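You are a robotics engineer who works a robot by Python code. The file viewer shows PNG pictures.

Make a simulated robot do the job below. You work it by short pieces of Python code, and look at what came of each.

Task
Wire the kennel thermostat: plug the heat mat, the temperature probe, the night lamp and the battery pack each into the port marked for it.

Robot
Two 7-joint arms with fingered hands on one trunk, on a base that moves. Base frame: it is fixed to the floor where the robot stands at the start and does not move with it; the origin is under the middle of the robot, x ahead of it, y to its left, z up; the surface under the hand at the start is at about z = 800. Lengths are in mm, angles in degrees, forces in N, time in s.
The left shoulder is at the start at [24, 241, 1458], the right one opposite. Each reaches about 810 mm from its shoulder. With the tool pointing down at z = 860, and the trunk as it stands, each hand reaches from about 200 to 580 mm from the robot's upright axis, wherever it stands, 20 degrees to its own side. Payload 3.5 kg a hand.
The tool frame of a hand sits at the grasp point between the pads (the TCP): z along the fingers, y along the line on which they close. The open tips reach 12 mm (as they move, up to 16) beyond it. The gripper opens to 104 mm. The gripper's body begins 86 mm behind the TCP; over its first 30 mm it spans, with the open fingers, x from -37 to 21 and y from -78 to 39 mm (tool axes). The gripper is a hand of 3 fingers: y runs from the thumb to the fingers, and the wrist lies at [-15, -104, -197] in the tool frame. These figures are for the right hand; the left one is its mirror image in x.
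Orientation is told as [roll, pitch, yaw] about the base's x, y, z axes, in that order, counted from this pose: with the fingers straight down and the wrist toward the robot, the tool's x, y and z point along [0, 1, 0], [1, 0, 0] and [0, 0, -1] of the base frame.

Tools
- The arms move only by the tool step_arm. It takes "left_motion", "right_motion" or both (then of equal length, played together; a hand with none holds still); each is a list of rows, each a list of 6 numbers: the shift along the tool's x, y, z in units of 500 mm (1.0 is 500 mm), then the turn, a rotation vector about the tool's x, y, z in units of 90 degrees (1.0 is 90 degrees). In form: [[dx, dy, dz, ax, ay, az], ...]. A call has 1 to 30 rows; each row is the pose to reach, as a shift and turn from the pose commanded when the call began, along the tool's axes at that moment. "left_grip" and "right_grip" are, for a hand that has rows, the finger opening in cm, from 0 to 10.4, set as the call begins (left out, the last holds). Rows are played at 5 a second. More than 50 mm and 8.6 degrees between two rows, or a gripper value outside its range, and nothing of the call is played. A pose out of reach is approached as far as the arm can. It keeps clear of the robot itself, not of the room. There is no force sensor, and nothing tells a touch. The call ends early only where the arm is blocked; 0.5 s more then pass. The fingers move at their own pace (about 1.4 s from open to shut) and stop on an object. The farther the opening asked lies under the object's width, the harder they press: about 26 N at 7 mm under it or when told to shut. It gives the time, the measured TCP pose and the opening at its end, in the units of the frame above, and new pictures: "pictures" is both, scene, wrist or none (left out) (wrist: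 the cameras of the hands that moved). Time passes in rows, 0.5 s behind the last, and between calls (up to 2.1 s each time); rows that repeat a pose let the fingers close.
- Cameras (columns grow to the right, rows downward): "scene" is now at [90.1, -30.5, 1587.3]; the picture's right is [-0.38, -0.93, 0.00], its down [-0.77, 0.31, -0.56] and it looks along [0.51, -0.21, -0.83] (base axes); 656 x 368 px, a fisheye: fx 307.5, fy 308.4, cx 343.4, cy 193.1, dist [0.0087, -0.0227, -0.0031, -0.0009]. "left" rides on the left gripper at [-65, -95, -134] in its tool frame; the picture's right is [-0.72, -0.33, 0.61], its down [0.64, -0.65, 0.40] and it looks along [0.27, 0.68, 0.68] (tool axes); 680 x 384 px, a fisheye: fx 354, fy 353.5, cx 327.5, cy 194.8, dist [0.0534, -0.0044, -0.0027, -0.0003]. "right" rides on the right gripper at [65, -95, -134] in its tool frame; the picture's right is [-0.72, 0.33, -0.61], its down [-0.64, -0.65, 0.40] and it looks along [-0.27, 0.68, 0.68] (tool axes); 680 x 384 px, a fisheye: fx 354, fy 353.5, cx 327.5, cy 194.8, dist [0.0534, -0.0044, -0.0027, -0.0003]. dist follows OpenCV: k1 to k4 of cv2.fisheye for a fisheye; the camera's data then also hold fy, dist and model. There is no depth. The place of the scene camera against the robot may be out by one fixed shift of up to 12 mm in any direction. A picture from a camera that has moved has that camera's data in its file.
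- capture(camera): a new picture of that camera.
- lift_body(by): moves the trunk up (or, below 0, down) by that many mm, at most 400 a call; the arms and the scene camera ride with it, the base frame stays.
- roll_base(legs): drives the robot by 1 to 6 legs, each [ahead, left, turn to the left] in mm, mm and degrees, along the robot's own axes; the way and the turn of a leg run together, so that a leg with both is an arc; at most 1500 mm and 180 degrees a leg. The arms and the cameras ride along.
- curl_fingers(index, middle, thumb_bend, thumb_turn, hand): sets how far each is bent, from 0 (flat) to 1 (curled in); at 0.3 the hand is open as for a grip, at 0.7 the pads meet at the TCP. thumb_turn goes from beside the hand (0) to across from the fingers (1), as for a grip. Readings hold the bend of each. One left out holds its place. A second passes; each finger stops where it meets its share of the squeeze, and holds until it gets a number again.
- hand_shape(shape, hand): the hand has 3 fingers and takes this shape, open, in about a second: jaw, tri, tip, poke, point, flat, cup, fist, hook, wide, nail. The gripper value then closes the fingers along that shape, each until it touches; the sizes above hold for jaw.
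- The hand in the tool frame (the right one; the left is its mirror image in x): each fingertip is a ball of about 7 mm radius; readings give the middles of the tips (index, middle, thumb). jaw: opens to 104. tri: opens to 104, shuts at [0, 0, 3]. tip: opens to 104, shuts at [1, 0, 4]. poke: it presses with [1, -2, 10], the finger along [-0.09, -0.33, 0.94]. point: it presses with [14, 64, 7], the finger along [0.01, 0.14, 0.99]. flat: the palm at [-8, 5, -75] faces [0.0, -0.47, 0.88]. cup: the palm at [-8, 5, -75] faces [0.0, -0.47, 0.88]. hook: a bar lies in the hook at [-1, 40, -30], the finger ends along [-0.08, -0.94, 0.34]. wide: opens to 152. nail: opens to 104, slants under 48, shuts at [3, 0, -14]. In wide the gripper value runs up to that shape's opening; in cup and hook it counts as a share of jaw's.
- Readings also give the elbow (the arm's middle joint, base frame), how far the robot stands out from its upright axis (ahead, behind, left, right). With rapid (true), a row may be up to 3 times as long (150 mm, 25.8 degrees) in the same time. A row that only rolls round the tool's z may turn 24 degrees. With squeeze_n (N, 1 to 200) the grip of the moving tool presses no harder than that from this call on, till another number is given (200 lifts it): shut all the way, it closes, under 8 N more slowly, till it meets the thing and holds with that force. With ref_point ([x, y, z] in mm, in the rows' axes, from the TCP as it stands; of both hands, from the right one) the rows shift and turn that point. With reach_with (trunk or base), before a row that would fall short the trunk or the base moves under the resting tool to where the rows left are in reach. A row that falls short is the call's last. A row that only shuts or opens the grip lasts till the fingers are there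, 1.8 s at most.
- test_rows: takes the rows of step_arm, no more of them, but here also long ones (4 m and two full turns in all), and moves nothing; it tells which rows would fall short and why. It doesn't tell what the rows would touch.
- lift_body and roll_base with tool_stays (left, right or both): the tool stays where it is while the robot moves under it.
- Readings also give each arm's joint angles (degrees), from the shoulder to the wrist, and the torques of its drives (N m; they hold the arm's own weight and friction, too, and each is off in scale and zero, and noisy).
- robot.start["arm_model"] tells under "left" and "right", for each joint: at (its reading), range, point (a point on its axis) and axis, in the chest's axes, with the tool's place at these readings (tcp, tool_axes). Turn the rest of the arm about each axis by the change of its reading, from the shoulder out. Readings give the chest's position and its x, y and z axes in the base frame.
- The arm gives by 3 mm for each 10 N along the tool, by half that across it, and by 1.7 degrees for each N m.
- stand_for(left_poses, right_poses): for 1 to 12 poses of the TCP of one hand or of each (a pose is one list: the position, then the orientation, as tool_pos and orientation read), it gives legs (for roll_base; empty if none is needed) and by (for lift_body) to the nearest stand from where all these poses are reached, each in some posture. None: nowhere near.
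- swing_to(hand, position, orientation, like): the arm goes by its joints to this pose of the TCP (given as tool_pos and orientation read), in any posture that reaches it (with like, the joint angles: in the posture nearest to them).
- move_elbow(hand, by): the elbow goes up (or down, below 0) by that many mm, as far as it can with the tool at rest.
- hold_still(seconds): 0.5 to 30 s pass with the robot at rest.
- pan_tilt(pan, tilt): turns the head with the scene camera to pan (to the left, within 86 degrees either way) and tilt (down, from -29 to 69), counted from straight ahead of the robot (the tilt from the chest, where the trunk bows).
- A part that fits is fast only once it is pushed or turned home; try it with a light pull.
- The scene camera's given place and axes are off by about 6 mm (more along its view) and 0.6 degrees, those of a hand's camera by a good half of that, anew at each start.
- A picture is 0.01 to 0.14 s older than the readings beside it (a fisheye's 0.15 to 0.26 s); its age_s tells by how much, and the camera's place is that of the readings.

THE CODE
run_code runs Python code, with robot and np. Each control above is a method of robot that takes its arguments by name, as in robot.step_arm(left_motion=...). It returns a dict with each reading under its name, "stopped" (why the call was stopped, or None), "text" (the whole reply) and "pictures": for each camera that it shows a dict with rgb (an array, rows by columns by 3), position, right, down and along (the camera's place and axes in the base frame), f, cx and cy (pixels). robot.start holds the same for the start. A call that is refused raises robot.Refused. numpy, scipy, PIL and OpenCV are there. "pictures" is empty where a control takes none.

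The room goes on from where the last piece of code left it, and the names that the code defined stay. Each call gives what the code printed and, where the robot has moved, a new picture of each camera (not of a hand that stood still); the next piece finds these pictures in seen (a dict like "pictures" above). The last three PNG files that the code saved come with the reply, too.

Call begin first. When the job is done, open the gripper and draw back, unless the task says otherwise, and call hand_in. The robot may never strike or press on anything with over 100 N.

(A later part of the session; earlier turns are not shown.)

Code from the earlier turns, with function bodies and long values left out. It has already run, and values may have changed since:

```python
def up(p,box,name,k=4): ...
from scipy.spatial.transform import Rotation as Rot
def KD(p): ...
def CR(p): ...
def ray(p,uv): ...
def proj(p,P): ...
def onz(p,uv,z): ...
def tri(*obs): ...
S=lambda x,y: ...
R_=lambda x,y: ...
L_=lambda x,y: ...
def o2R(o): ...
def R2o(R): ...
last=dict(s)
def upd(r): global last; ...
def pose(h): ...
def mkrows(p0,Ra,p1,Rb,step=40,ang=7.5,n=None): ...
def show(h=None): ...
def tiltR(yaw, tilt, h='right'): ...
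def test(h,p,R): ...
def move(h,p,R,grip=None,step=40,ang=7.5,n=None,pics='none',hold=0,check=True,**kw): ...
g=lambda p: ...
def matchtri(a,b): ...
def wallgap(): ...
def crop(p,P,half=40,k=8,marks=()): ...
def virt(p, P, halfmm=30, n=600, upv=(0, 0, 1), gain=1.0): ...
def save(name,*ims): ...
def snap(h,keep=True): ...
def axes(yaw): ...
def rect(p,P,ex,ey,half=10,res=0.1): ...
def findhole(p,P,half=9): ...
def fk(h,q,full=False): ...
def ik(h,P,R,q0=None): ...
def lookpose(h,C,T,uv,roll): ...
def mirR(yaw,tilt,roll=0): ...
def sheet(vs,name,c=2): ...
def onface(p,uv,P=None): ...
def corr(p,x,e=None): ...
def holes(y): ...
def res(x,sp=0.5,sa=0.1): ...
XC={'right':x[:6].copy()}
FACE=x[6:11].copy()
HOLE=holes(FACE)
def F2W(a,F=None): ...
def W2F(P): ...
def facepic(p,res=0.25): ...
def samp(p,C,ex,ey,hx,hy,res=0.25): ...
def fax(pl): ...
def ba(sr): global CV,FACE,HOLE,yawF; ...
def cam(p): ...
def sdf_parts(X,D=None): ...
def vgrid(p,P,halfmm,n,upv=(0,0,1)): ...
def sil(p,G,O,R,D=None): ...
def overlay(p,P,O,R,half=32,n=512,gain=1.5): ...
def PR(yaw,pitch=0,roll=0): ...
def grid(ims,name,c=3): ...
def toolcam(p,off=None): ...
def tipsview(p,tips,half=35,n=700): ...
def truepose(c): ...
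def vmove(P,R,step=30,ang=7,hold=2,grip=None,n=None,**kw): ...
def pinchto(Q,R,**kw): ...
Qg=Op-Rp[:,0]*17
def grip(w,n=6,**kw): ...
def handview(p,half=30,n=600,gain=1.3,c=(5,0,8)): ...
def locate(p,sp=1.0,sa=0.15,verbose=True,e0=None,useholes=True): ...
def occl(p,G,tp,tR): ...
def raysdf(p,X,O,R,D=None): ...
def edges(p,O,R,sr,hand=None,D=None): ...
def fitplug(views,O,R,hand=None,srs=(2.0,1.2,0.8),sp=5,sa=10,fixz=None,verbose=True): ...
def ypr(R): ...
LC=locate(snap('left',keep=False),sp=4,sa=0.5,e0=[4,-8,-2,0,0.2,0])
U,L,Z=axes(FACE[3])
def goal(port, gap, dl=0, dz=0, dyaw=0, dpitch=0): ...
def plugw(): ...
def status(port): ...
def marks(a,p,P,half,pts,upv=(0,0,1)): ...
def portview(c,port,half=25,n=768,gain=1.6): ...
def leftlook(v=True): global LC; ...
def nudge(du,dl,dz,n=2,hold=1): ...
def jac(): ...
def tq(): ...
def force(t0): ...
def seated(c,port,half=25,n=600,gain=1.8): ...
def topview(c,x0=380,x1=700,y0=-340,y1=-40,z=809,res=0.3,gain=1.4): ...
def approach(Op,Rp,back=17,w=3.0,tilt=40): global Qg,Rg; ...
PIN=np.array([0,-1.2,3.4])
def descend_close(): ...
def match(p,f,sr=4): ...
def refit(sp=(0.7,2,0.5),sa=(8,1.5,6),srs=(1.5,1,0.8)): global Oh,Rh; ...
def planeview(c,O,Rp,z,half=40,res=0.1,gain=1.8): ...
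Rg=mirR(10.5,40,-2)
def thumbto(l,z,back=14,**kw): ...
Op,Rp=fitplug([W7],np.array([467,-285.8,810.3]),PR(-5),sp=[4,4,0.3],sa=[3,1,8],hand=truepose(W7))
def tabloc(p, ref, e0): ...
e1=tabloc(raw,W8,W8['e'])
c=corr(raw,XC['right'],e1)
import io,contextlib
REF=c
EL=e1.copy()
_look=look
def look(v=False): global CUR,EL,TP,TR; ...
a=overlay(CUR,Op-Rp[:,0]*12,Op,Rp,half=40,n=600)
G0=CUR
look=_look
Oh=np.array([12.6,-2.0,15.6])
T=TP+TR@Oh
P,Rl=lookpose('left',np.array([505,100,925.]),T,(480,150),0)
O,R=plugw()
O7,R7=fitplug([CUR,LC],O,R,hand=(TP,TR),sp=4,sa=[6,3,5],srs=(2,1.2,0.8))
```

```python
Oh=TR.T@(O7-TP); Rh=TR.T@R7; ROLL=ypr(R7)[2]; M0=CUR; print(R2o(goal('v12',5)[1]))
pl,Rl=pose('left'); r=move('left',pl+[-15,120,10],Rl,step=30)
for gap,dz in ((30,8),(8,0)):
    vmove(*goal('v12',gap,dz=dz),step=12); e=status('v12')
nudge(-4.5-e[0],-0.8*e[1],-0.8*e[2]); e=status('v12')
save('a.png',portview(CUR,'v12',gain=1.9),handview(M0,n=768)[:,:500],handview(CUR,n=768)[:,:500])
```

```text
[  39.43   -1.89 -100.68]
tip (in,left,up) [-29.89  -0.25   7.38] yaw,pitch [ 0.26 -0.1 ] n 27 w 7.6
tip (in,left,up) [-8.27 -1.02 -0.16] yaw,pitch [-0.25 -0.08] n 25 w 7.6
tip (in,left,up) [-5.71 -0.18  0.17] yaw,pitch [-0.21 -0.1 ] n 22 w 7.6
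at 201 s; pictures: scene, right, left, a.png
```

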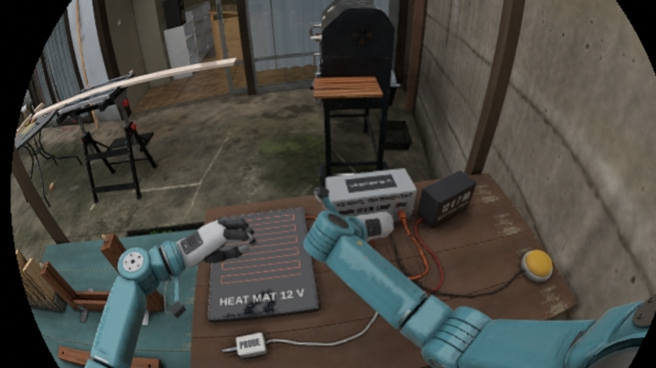

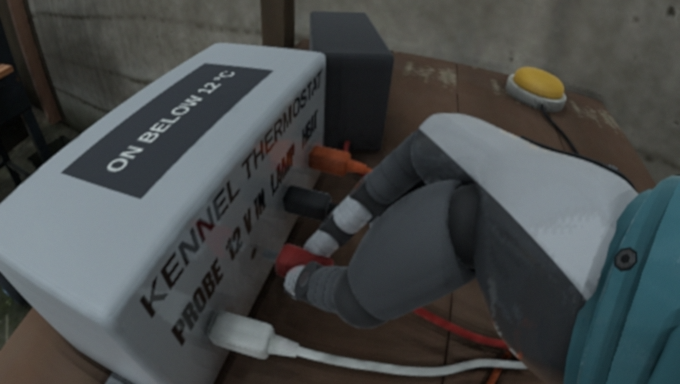

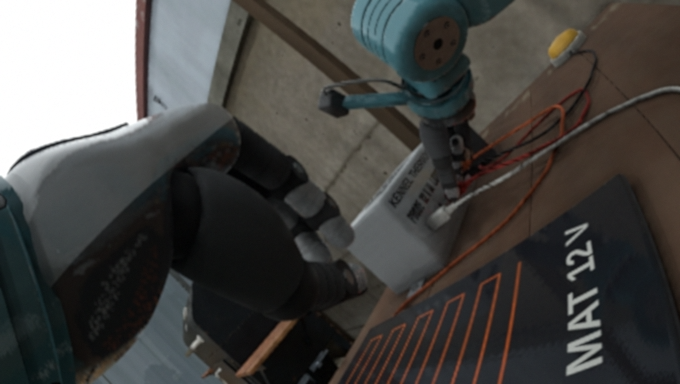

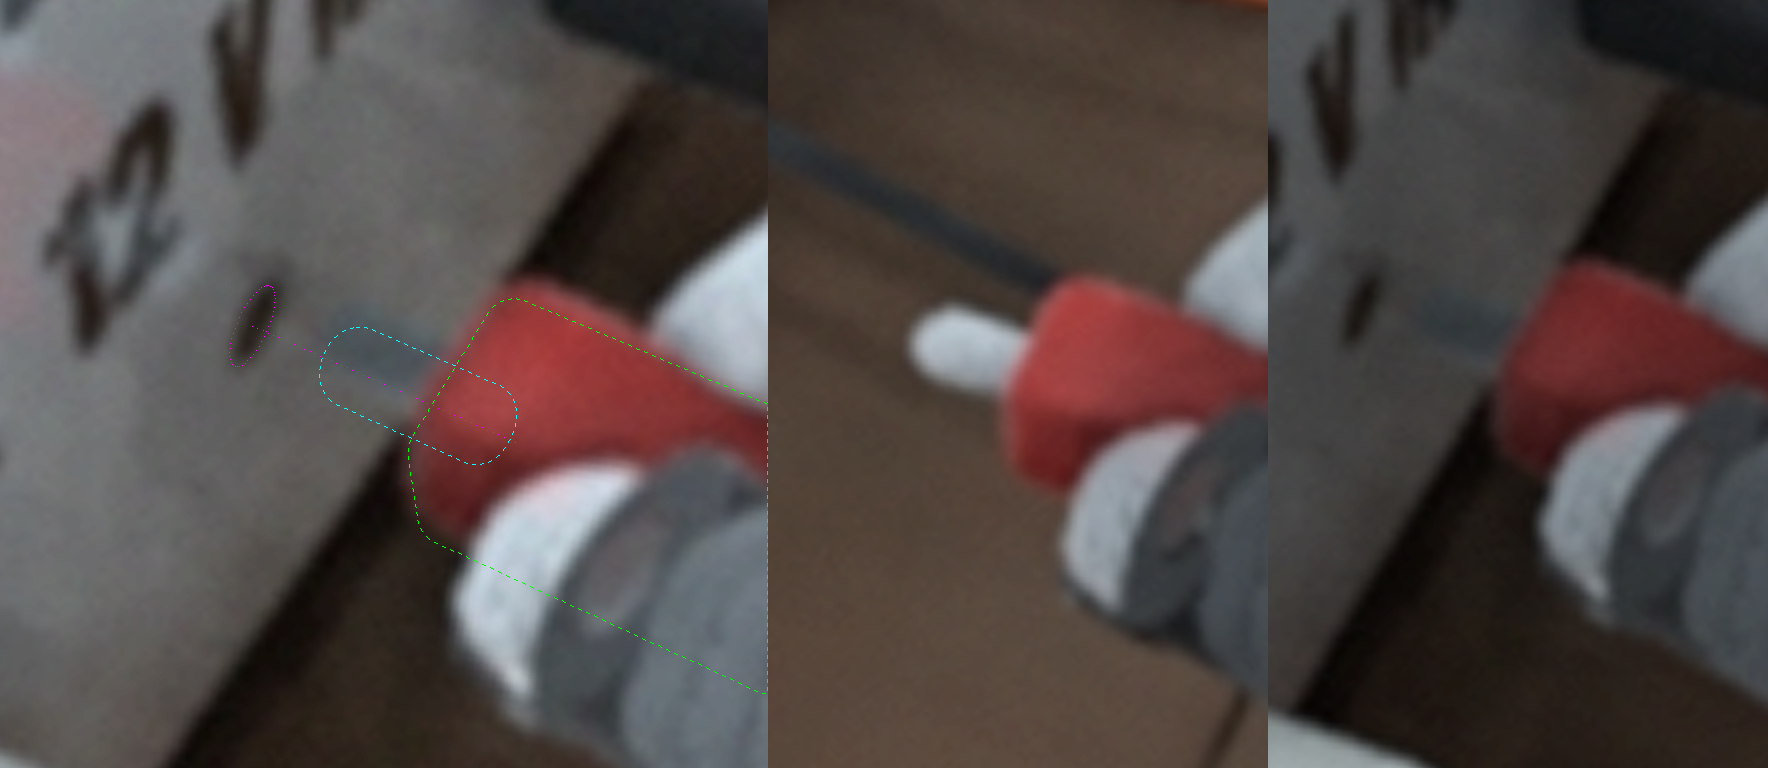

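```python
O,R=plugw(); R=PR(ypr(R)[0]-4,ypr(R)[1],ypr(R)[2]); O=O-L*1.3+U*0.3; Oh=TR.T@(O-TP); Rh=TR.T@R
refit(sa=(2,1.5,6)); ROLL=ypr(plugw()[1])[2]; e=status('v12'); a=portview(CUR,'v12',gain=1.9)
vmove(*goal('v12',3.5,dyaw=-1.5),n=3); refit(sa=(2,1.5,6),srs=(1.2,0.8)); e=status('v12')
save('a.png',a,portview(CUR,'v12',gain=1.9)); print(last['right_fingertips'])
```

```text
fit [ 647.62 -190.82  842.74] yaw,pitch,roll [-14.31   0.16   0.76] n [110] med 0.17
[12.59 -1.48 14.48]
tip (in,left,up) [-5.23 -2.48  0.36] yaw,pitch [-5.51  0.16] n 22 w 7.6
fit [ 650.7  -188.52  843.83] yaw,pitch,roll [-3.46  9.85  0.32] n [107] med 0.15
[12.7  -1.45 14.58]
tip (in,left,up) [-2.67  2.01  3.01] yaw,pitch [5.33 9.85] n 23 w 7.6
[[1.1, 9.6, 4.0], [-9.0, -1.2, -58.6], [1.2, -13.3, 1.9]]
at 202 s; pictures: scene, right, a.png
```

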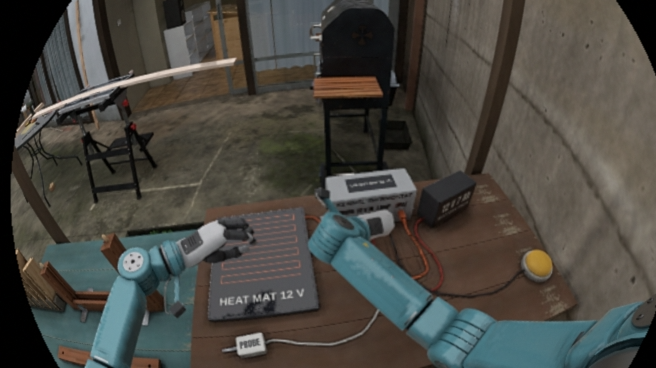

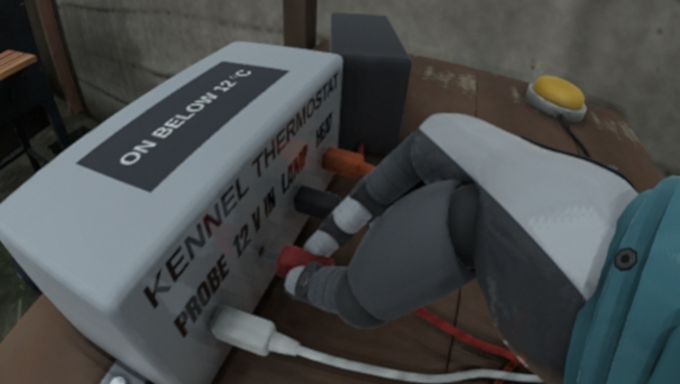

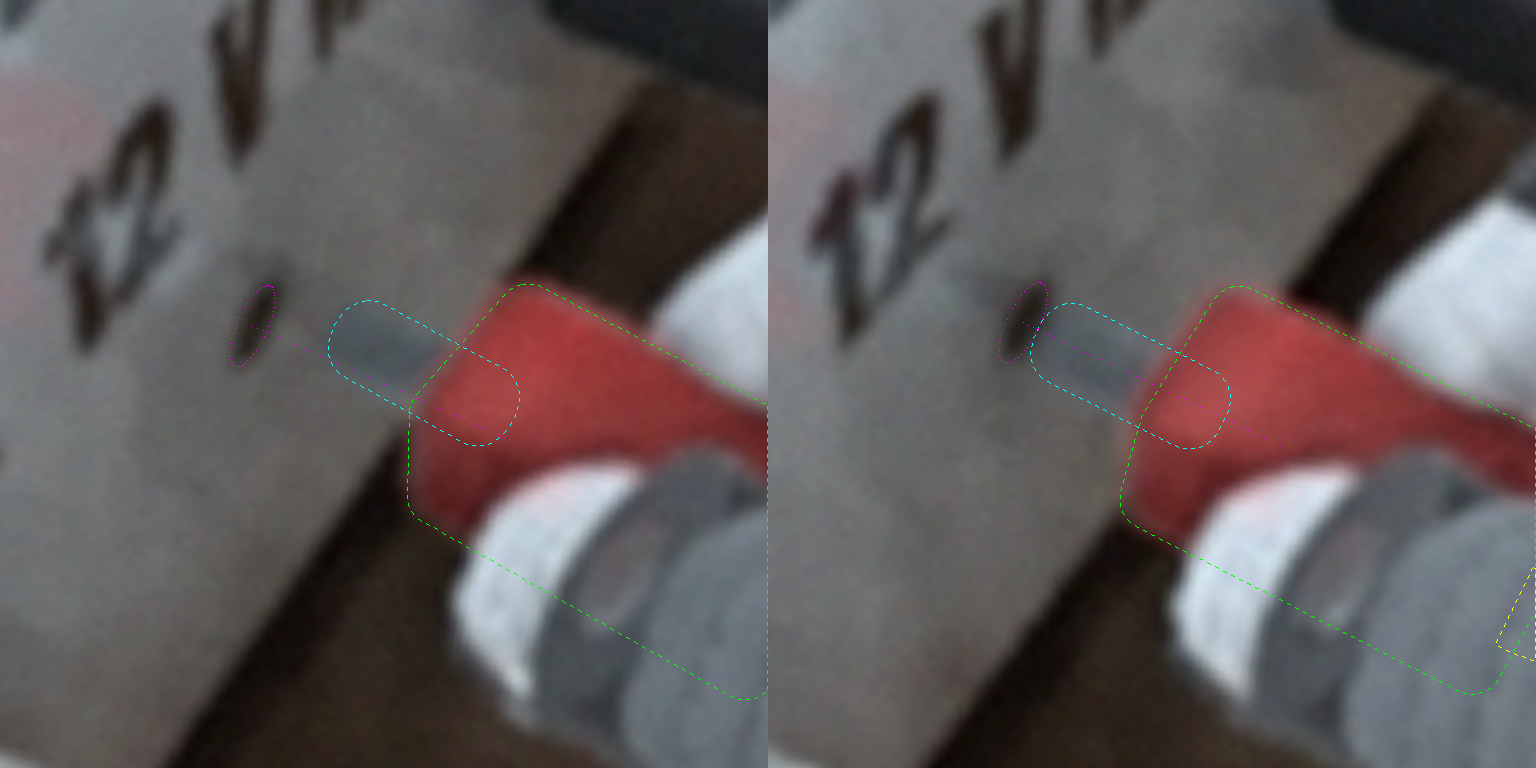

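```python
Oh=np.array([12.62,-1.48,14.5]); Rh=TR.T@PR(FACE[3]-1.5,0.1,-4); ROLL=-4
e=status('v12'); leftlook()
save('a.png',portview(CUR,'v12',gain=1.9),portview(LC,'v12',gain=2.2))
```

```text
tip (in,left,up) [-2.6   0.95  1.45] yaw,pitch [-1.5  0.1] n 23 w 7.6
left locate n 10 e [  5.53 -12.93  -2.21   0.04   0.11  -0.08] rms px 0.16
at 202 s; pictures: a.png
```

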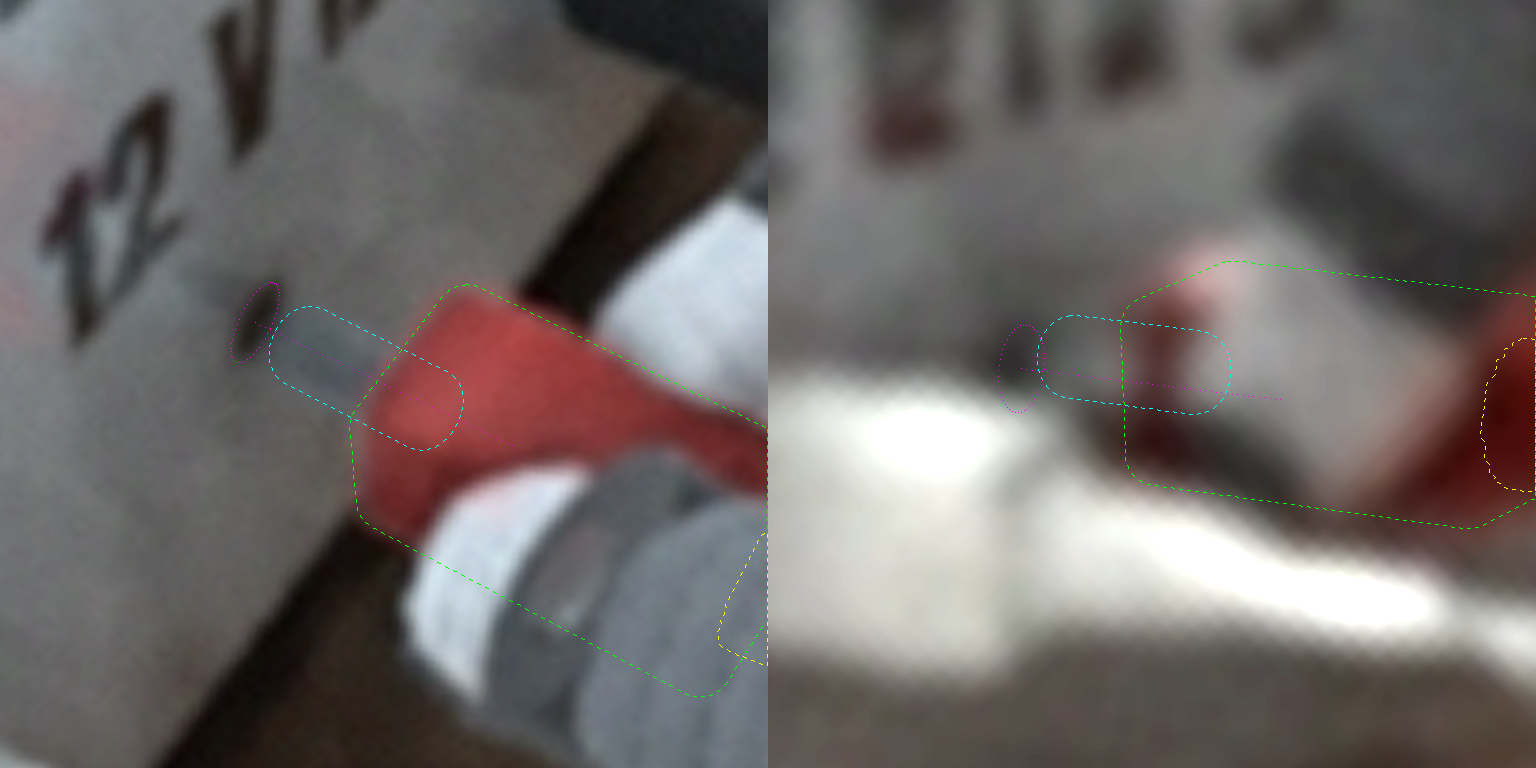

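```python
Oh=Oh+TR.T@(Z*0.4+L*0.27)
for i in range(3):
    e=status('v12')
    if np.hypot(e[1],e[2])<0.5: break
    nudge(-2.2-e[0],-0.8*e[1],-0.8*e[2])
leftlook(False)
save('a.png',portview(CUR,'v12',gain=1.9),portview(LC,'v12',gain=2.2)); status('v12')
```

```text
tip (in,left,up) [-2.6   1.22  1.85] yaw,pitch [-1.5  0.1] n 23 w 7.6
tip (in,left,up) [-2.25  0.85  0.68] yaw,pitch [-1.55  0.1 ] n 23 w 7.6
tip (in,left,up) [-1.76 -0.03  0.11] yaw,pitch [-1.57  0.09] n 24 w 7.6
tip (in,left,up) [-1.76 -0.03  0.11] yaw,pitch [-1.57  0.09] n 24 w 7.6
at 204 s; pictures: scene, a.png
```

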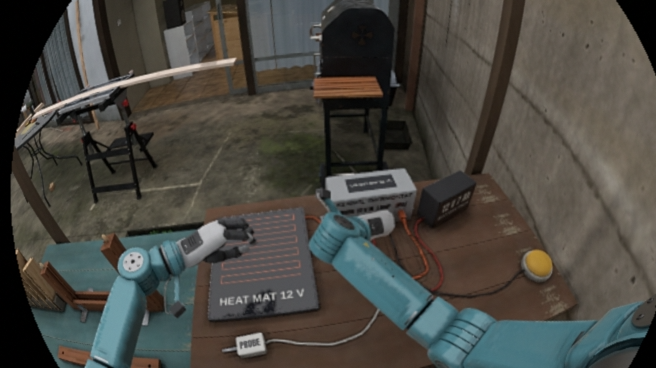

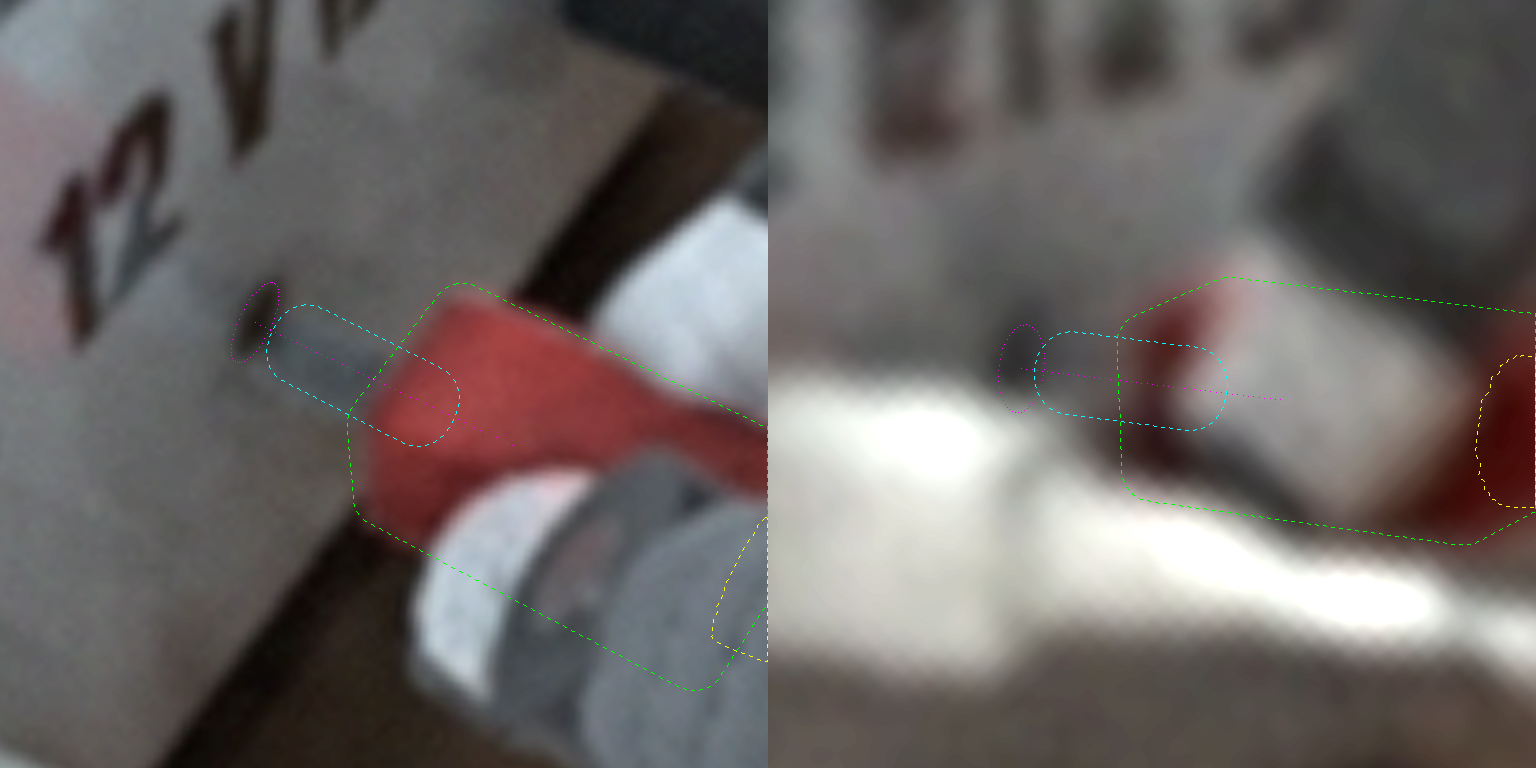

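```python
Oh=Oh+TR.T@(L*0.8-U*0.4); Rh=TR.T@PR(FACE[3]+0.5,0.1,-4)
t1=tq(); ims=[]
for d,dl,dz in ((3.5,-0.7,-0.1),(3,0,0),(3,0,0)):
    nudge(d,dl,dz,n=4); e=status('v12'); print(tq(),force(t1))
    ims+=[portview(CUR,'v12',n=600,gain=1.9)]
    if force(t1)[0]>12: break
grid(ims,'a.png',3)
```

```text
tip (in,left,up) [ 0.51 -0.14 -0.47] yaw,pitch [0.47 0.09] n 21 w 7.6
[17.78 -1.41  0.53  4.94 -0.66  0.73 -0.04] [ 3.7   0.24 -1.53]
tip (in,left,up) [ 2.58 -0.67 -0.54] yaw,pitch [0.46 0.04] n 21 w 7.5
[17.91 -1.78  0.76  5.22 -0.77  0.97 -0.04] [ 4.54  0.6  -1.24]
tip (in,left,up) [ 4.24 -1.22 -0.67] yaw,pitch [ 0.38 -0.03] n 20 w 7.5
[20.64 -1.77  0.24  5.5  -0.82  2.   -0.01] [10.58  1.66 -2.11]
at 207 s; pictures: scene, right, a.png
```

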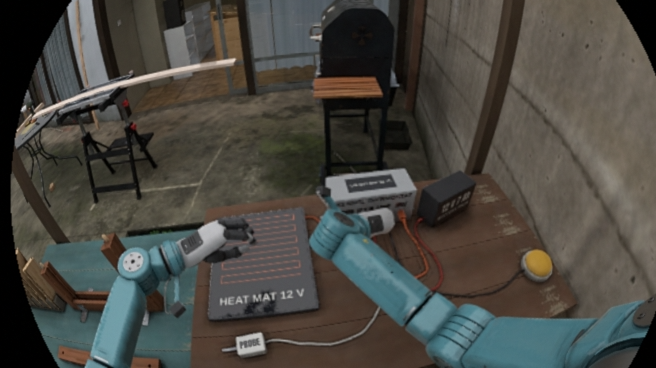

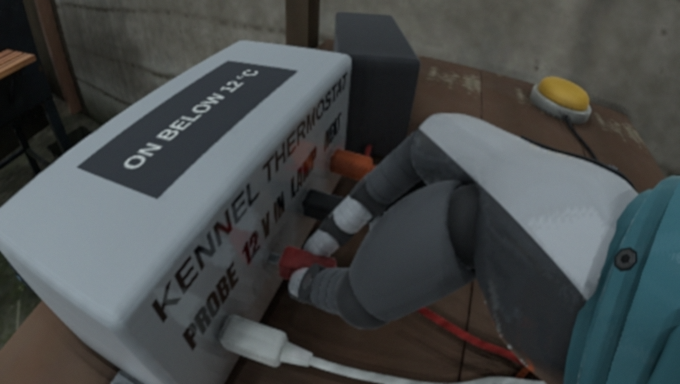

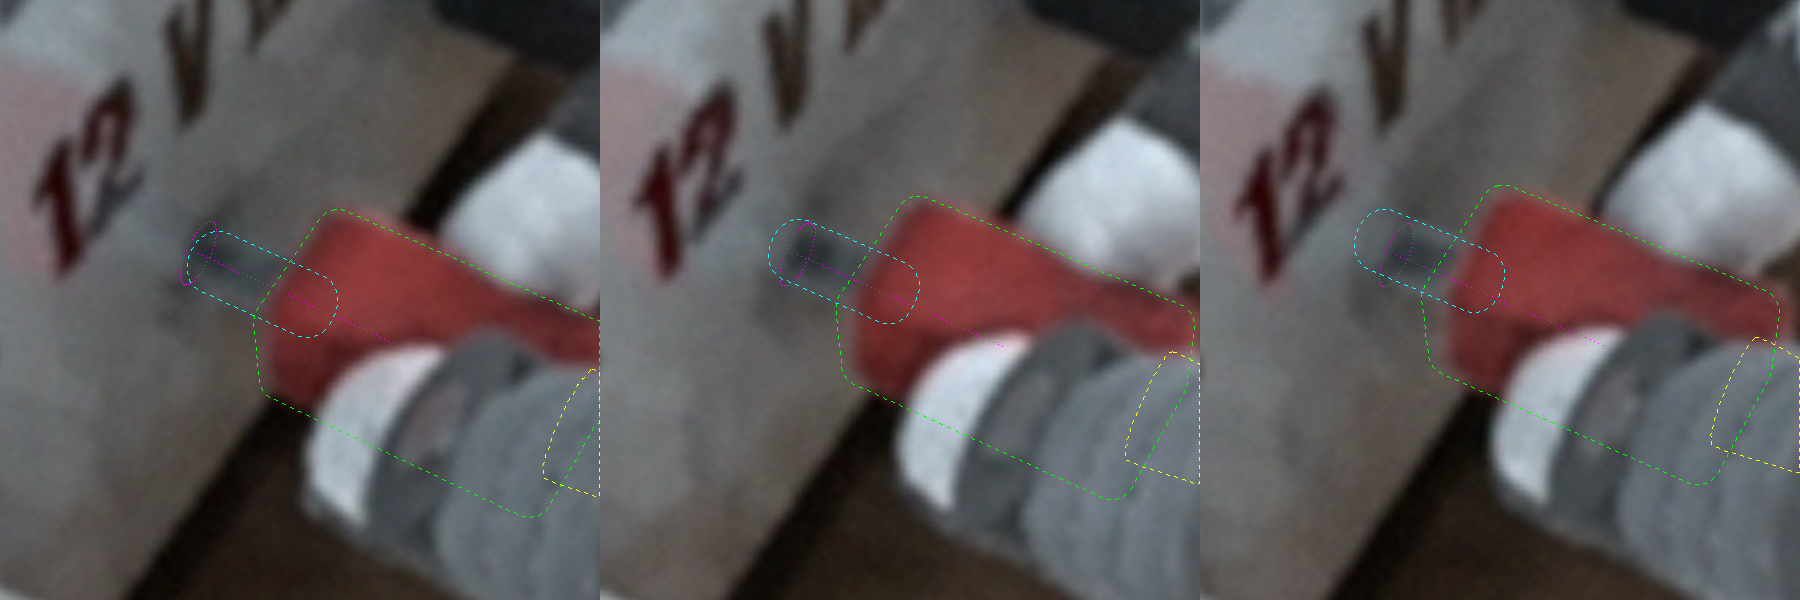

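```python
ims=[]
for d,dl,dz in ((3,0.8,0.4),(3,0,0),(2.5,0,0),(2.5,0,0),(2,0,0),(2,0,0)):
    nudge(d,dl,dz,n=4); e=status('v12'); print(tq(),force(t1))
    ims+=[seated(CUR,'v12',n=600,gain=2.0)]
    if force(t1)[0]>22: break
grid(ims,'a.png',3)
```

```text
tip (in,left,up) [ 5.2  -1.   -0.39] yaw,pitch [ 0.18 -0.15] n 20 w 7.5
[21.1  -1.48  0.33  6.52 -0.7   2.83 -0.03] [14.59  2.86 -3.01]
tip (in,left,up) [ 6.33 -1.05 -0.01] yaw,pitch [ 0.2  -0.23] n 20 w 7.5
[24.25 -1.06  0.79  6.26 -1.04  3.53  0.04] [20.26  2.13 -3.51]
tip (in,left,up) [ 7.54 -1.15  0.19] yaw,pitch [ 0.14 -0.34] n 20 w 7.5
[24.99 -1.55  0.48  6.18 -1.    4.25  0.06] [24.18  3.06 -4.96]
at 211 s; pictures: scene, right, a.png
```

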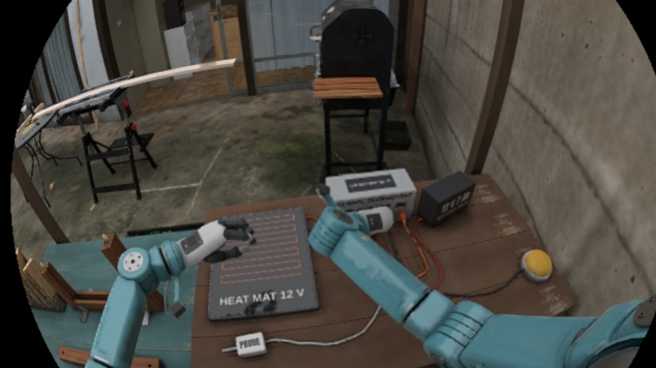

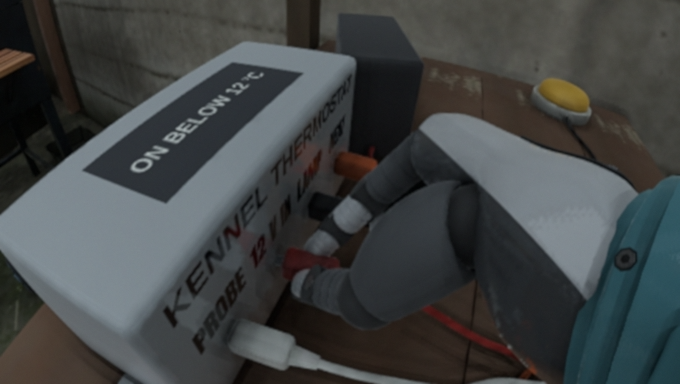

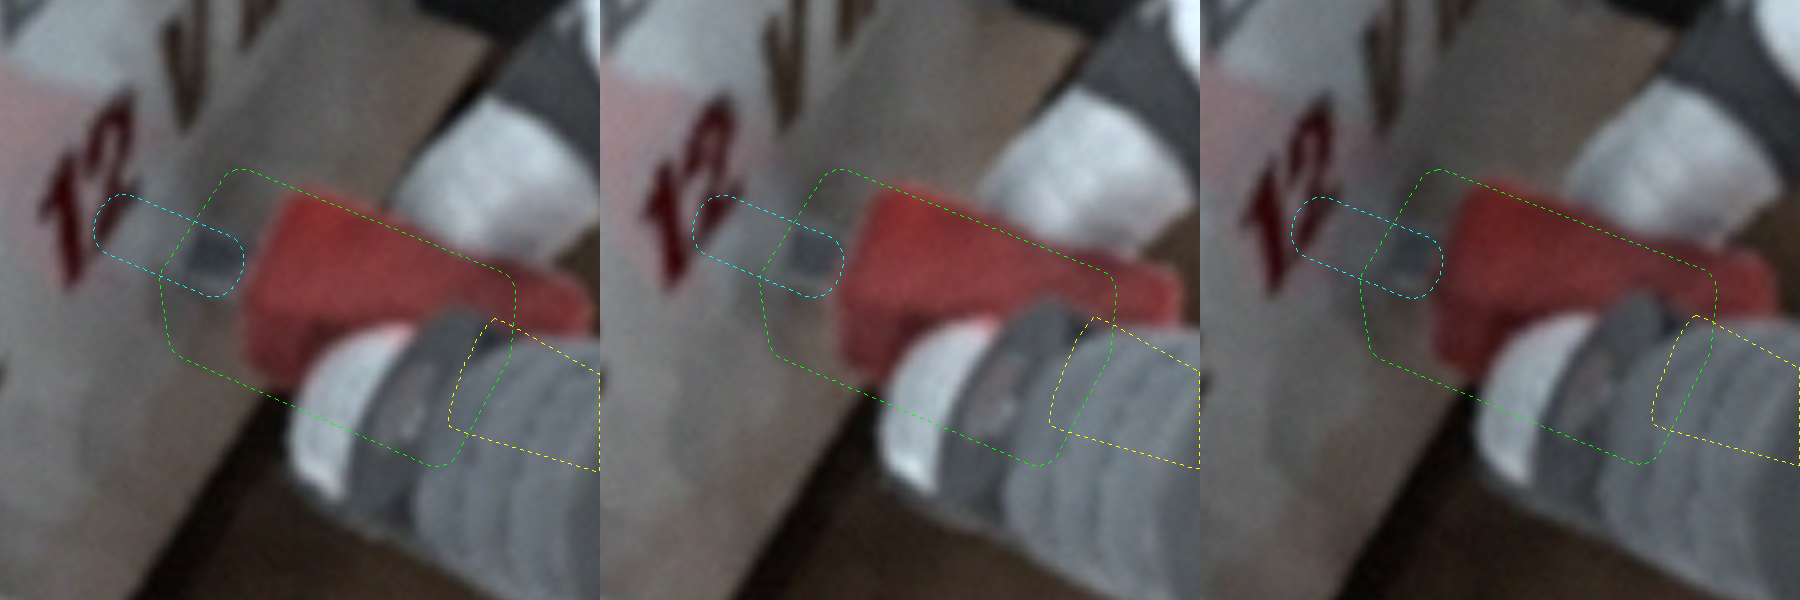

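```python
leftlook(False); ims=[seated(LC,'v12',half=30,gain=2.0)]
nudge(-7,0,0,n=5); e=status('v12'); print(tq(),force(t1)); ims.append(seated(CUR,'v12',half=30,gain=2.0))
nudge(0,2.2,0,n=4); e=status('v12'); print(tq(),force(t1)); ims.append(seated(CUR,'v12',half=30,gain=2.0))
leftlook(False); ims.append(seated(LC,'v12',half=30,gain=2.0))
grid(ims,'a.png',2)
```

```text
tip (in,left,up) [ 6.55 -0.99  0.15] yaw,pitch [ 0.25 -0.04] n 21 w 7.5
[18.32 -1.93 -0.18  5.24 -0.37  1.76 -0.1 ] [ 8.69  2.27 -3.74]
tip (in,left,up) [ 6.25 -0.37  0.35] yaw,pitch [ 0.1 -0. ] n 20 w 7.5
[19.55 -3.9  -0.81  5.91 -0.15  2.04 -0.1 ] [ 7.6   5.13 -2.06]
at 213 s; pictures: scene, a.png
```

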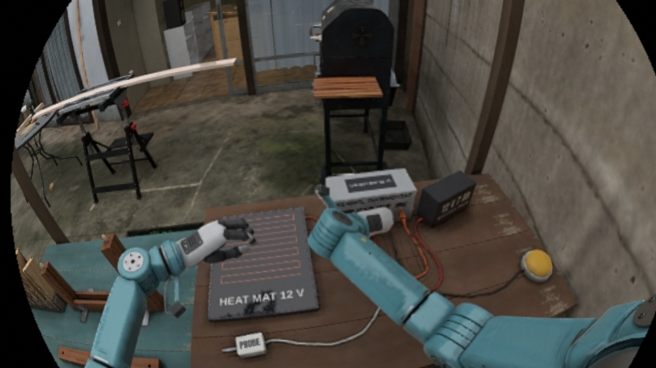

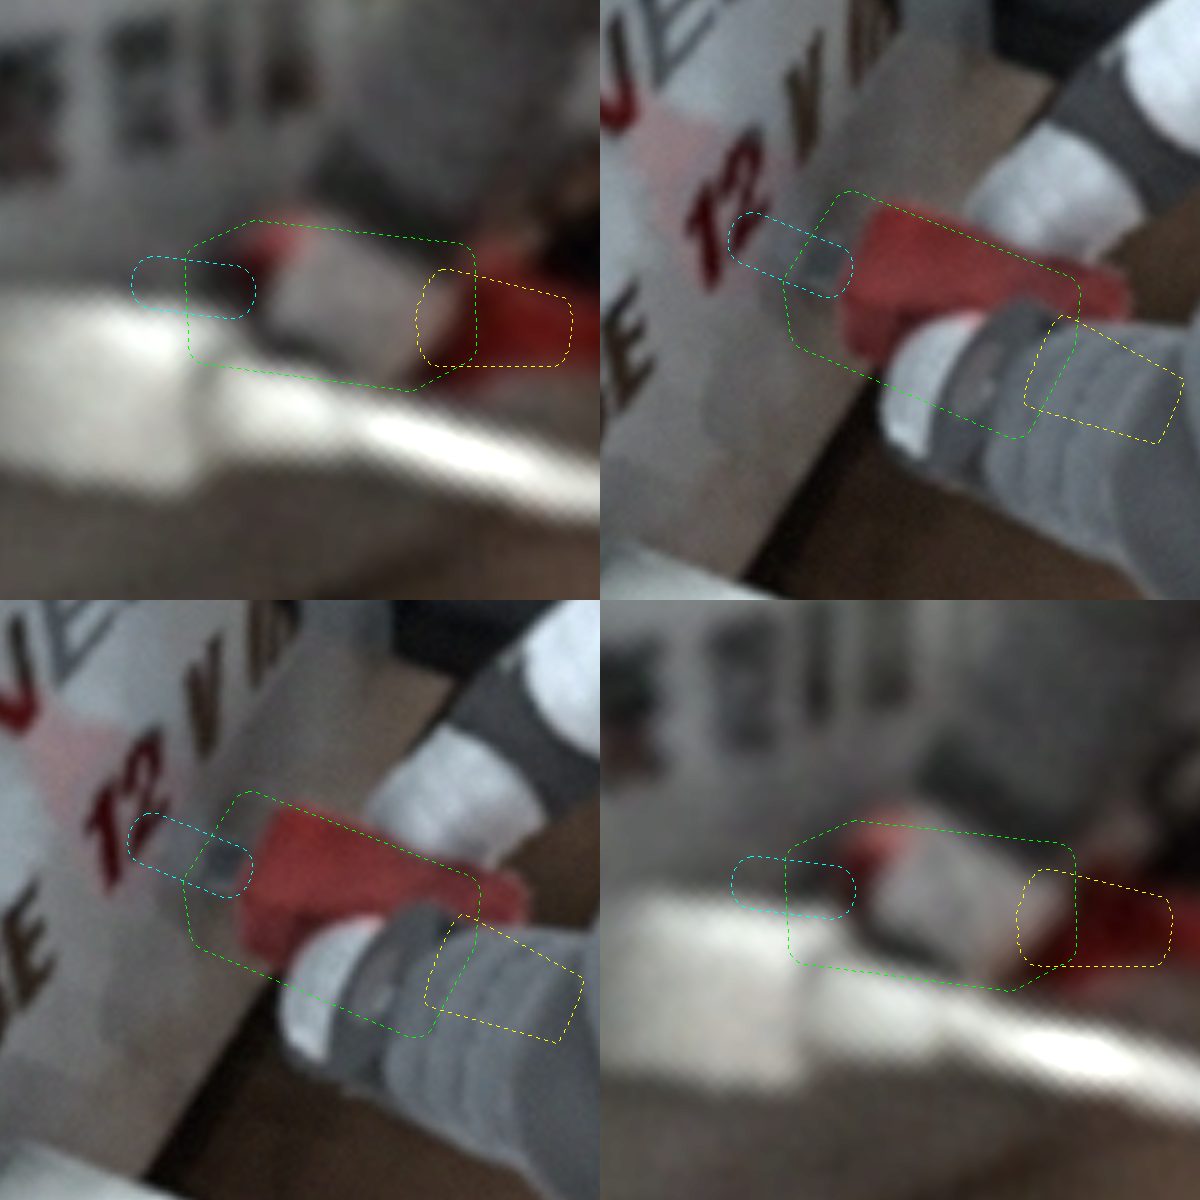

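```python
def turn(dyaw=0,dpitch=0,d=(0,0,0),about=None,n=4):
    about=TP+TR@PIN if about is None else about
    Rr=Rot.from_rotvec(Z*np.radians(dyaw)-L*np.radians(dpitch)).as_matrix()
    return vmove(about+Rr@(TP-about)+U*d[0]+L*d[1]+Z*d[2],Rr@TR,n=n,hold=1)
print(R2o(TR)); ims=[]
turn(-4.5,d=(-2.5,0,0)); e=status('v12'); print(R2o(TR),tq(),force(t1),last['right_fingertips']); ims.append(seated(CUR,'v12',half=30,gain=2.0))
O,R=fitplug([CUR],HOLE['v12']-U*5,PR(FACE[3]+3,0,-4),hand=(TP,TR),sp=[3,0.6,0.3],sa=[3,0.6,8]); print(W2F(O)-W2F(HOLE['v12']))
ims.append(overlay(CUR,HOLE['v12']-U*10,O,R,30,600,2.0))
grid(ims,'a.png',2)
```

```text
[ 39.21  -2.1  -97.46]
tip (in,left,up) [ 6.   -0.94  0.4 ] yaw,pitch [-3.36 -0.04] n 18 w 7.5
[  39.17   -2.13 -100.92] [18.34 -3.67 -0.44  5.18 -0.4   0.86 -0.06] [ 1.5   3.2  -0.07] [[1.4, 10.3, 4.2], [-9.0, -1.2, -58.6], [-0.7, -12.0, 2.2]]
fit [ 656.94 -190.81  842.41] yaw,pitch,roll [ -6.98   0.29 -22.15] n [102] med 0.11
[-5.28 -0.15  0.01]
at 214 s; pictures: scene, right, a.png
```

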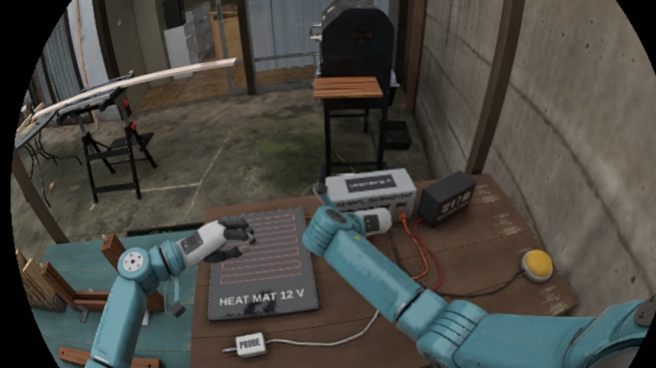

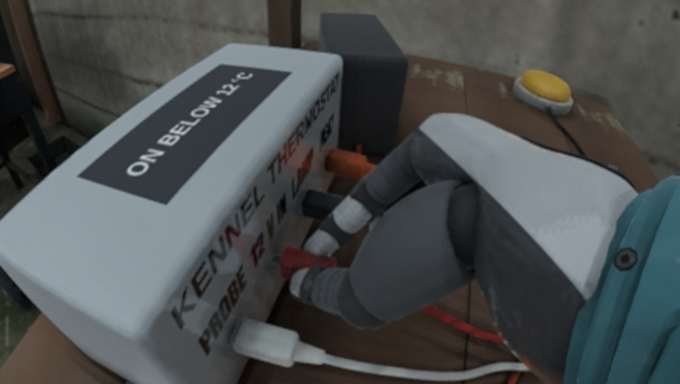

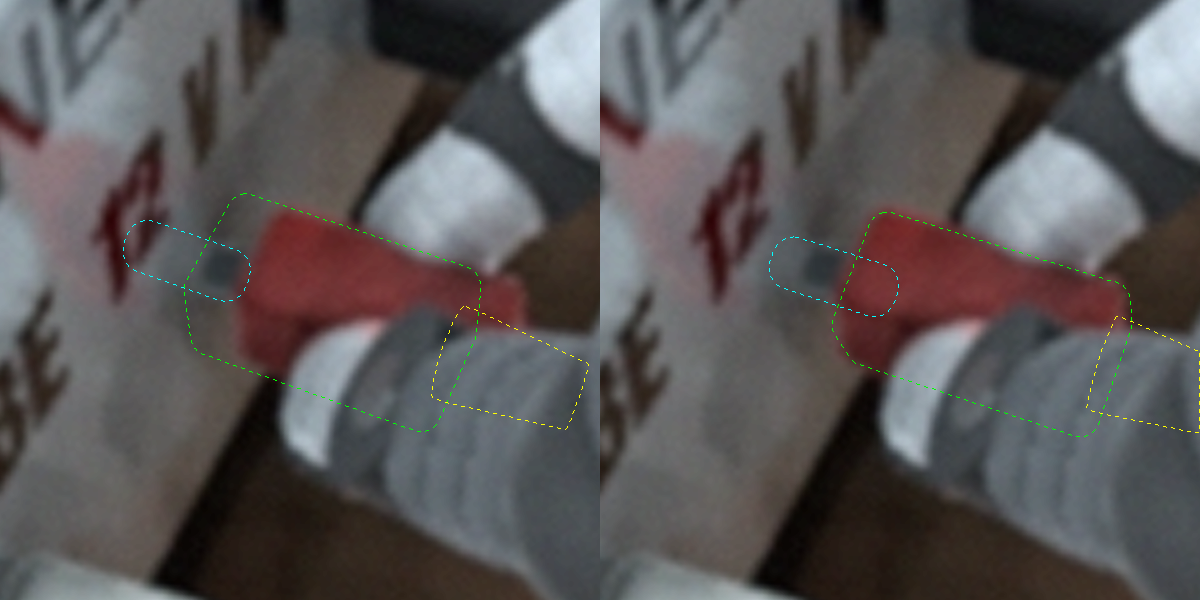

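```python
ims=[]
for d in (3,3,2.5,2.5,2.5,2):
    nudge(d,0,0,n=4); e=status('v12'); F=force(t1); print(tq(),F)
    ims+=[seated(CUR,'v12',n=600,gain=2.0)]
    if F[0]>21: break
grid(ims,'a.png',3)
```

```text
tip (in,left,up) [ 6.51 -1.41  0.43] yaw,pitch [-4.09 -0.09] n 17 w 7.5
[19.74 -2.71 -0.18  5.51 -0.5   1.95 -0.07] [ 8.59  2.97 -2.26]
tip (in,left,up) [ 7.45 -2.04  0.57] yaw,pitch [-4.24 -0.31] n 15 w 7.1
[22.68 -2.72 -0.24  6.17 -0.74  3.01 -0.05] [14.37  3.77 -2.12]
tip (in,left,up) [ 8.09 -2.46  0.31] yaw,pitch [-4.34 -0.36] n 15 w 7.1
[23.9  -2.33  0.05  6.09 -0.7   3.97  0.01] [20.65  3.81 -4.64]
tip (in,left,up) [ 9.45 -2.31  0.32] yaw,pitch [-4.41 -0.48] n 14 w 7.3
[24.7  -2.81 -0.29  6.2  -0.58  4.47  0.  ] [22.92  4.91 -5.4 ]
at 219 s; pictures: scene, right, a.png
```

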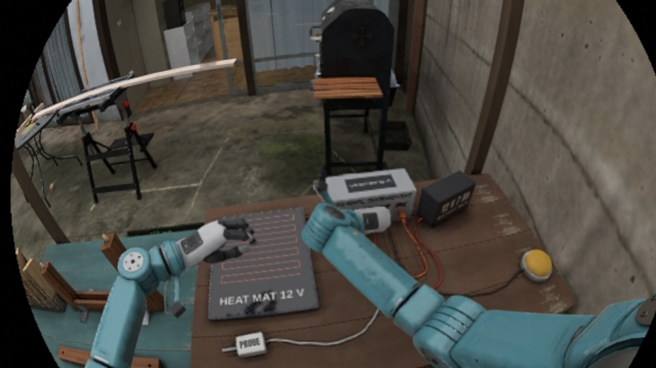

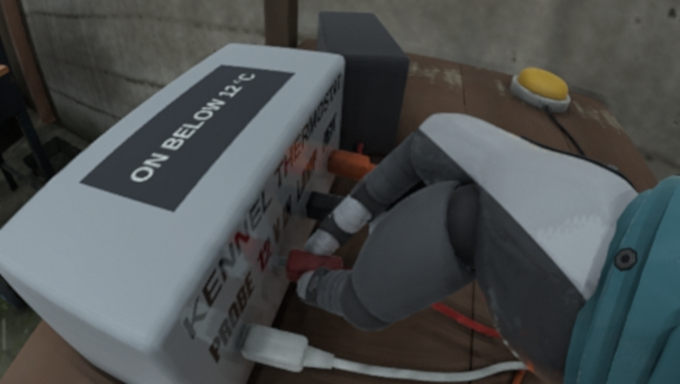

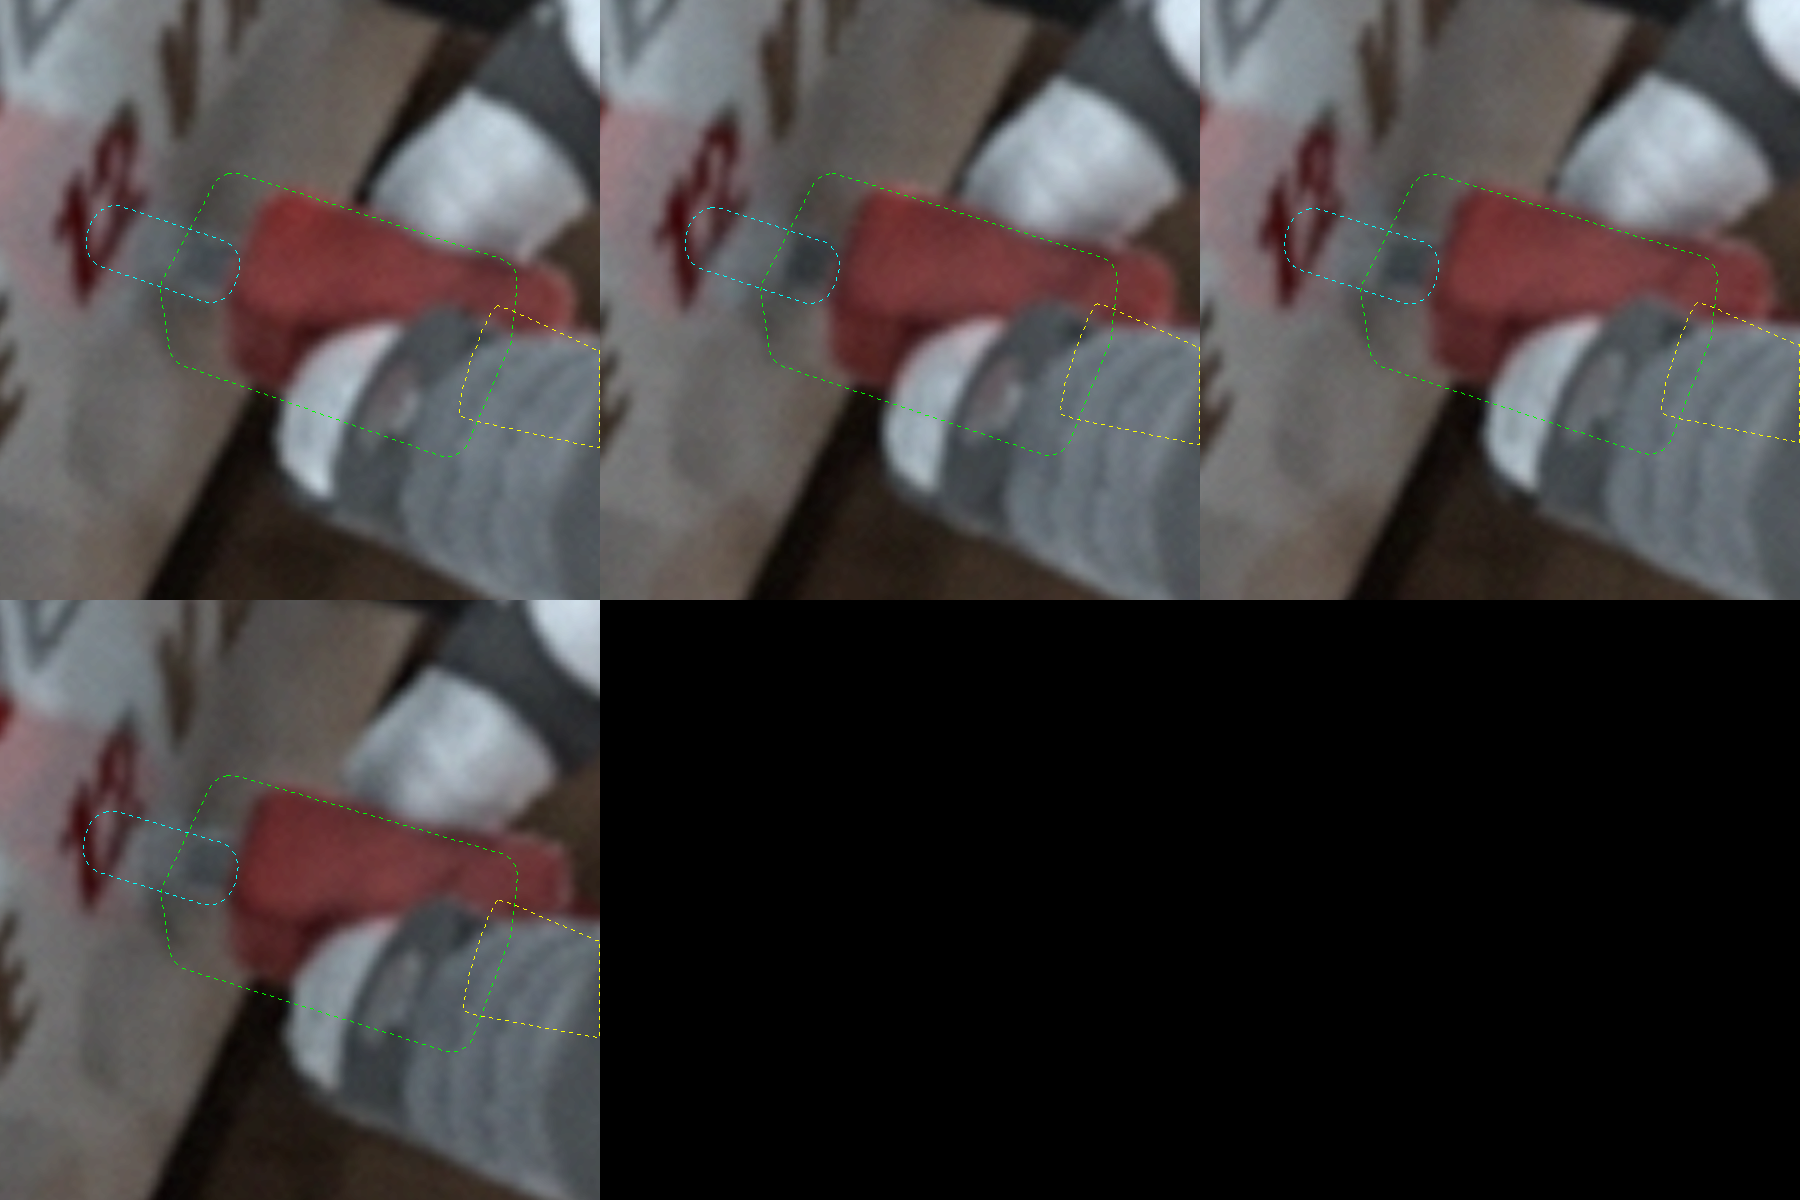

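```python
ims=[]
nudge(-8,-1.0,0.3,n=6); F=force(t1); print(tq(),F); ims.append(seated(CUR,'v12',n=600,gain=2.0))
for i in range(4):
    if F[0]<-1 : break
    nudge(-max(1.2,min(2.5,(F[0]+2)*0.35)),-np.clip(F[1]*0.3,-1,1),0,n=3); F=force(t1); print(tq(),F)
ims.append(seated(CUR,'v12',n=600,gain=2.0)); leftlook(False); ims.append(seated(LC,'v12',n=600,gain=2.0))
grid(ims,'a.png',3); print(last['right_fingertips'])
```

```text
[17.63 -2.62 -0.35  5.04 -0.22  1.22 -0.13] [ 4.58  2.61 -2.65]
[15.36 -3.4  -0.28  4.83 -0.01  0.43 -0.18] [-0.76  2.91 -1.98]
[14.51 -2.65 -0.32  4.44 -0.01 -0.03 -0.18] [-2.46  1.75 -2.17]
[[1.4, 10.3, 4.2], [-9.0, -1.2, -58.6], [-2.8, -12.8, 1.6]]
at 222 s; pictures: scene, a.png
```

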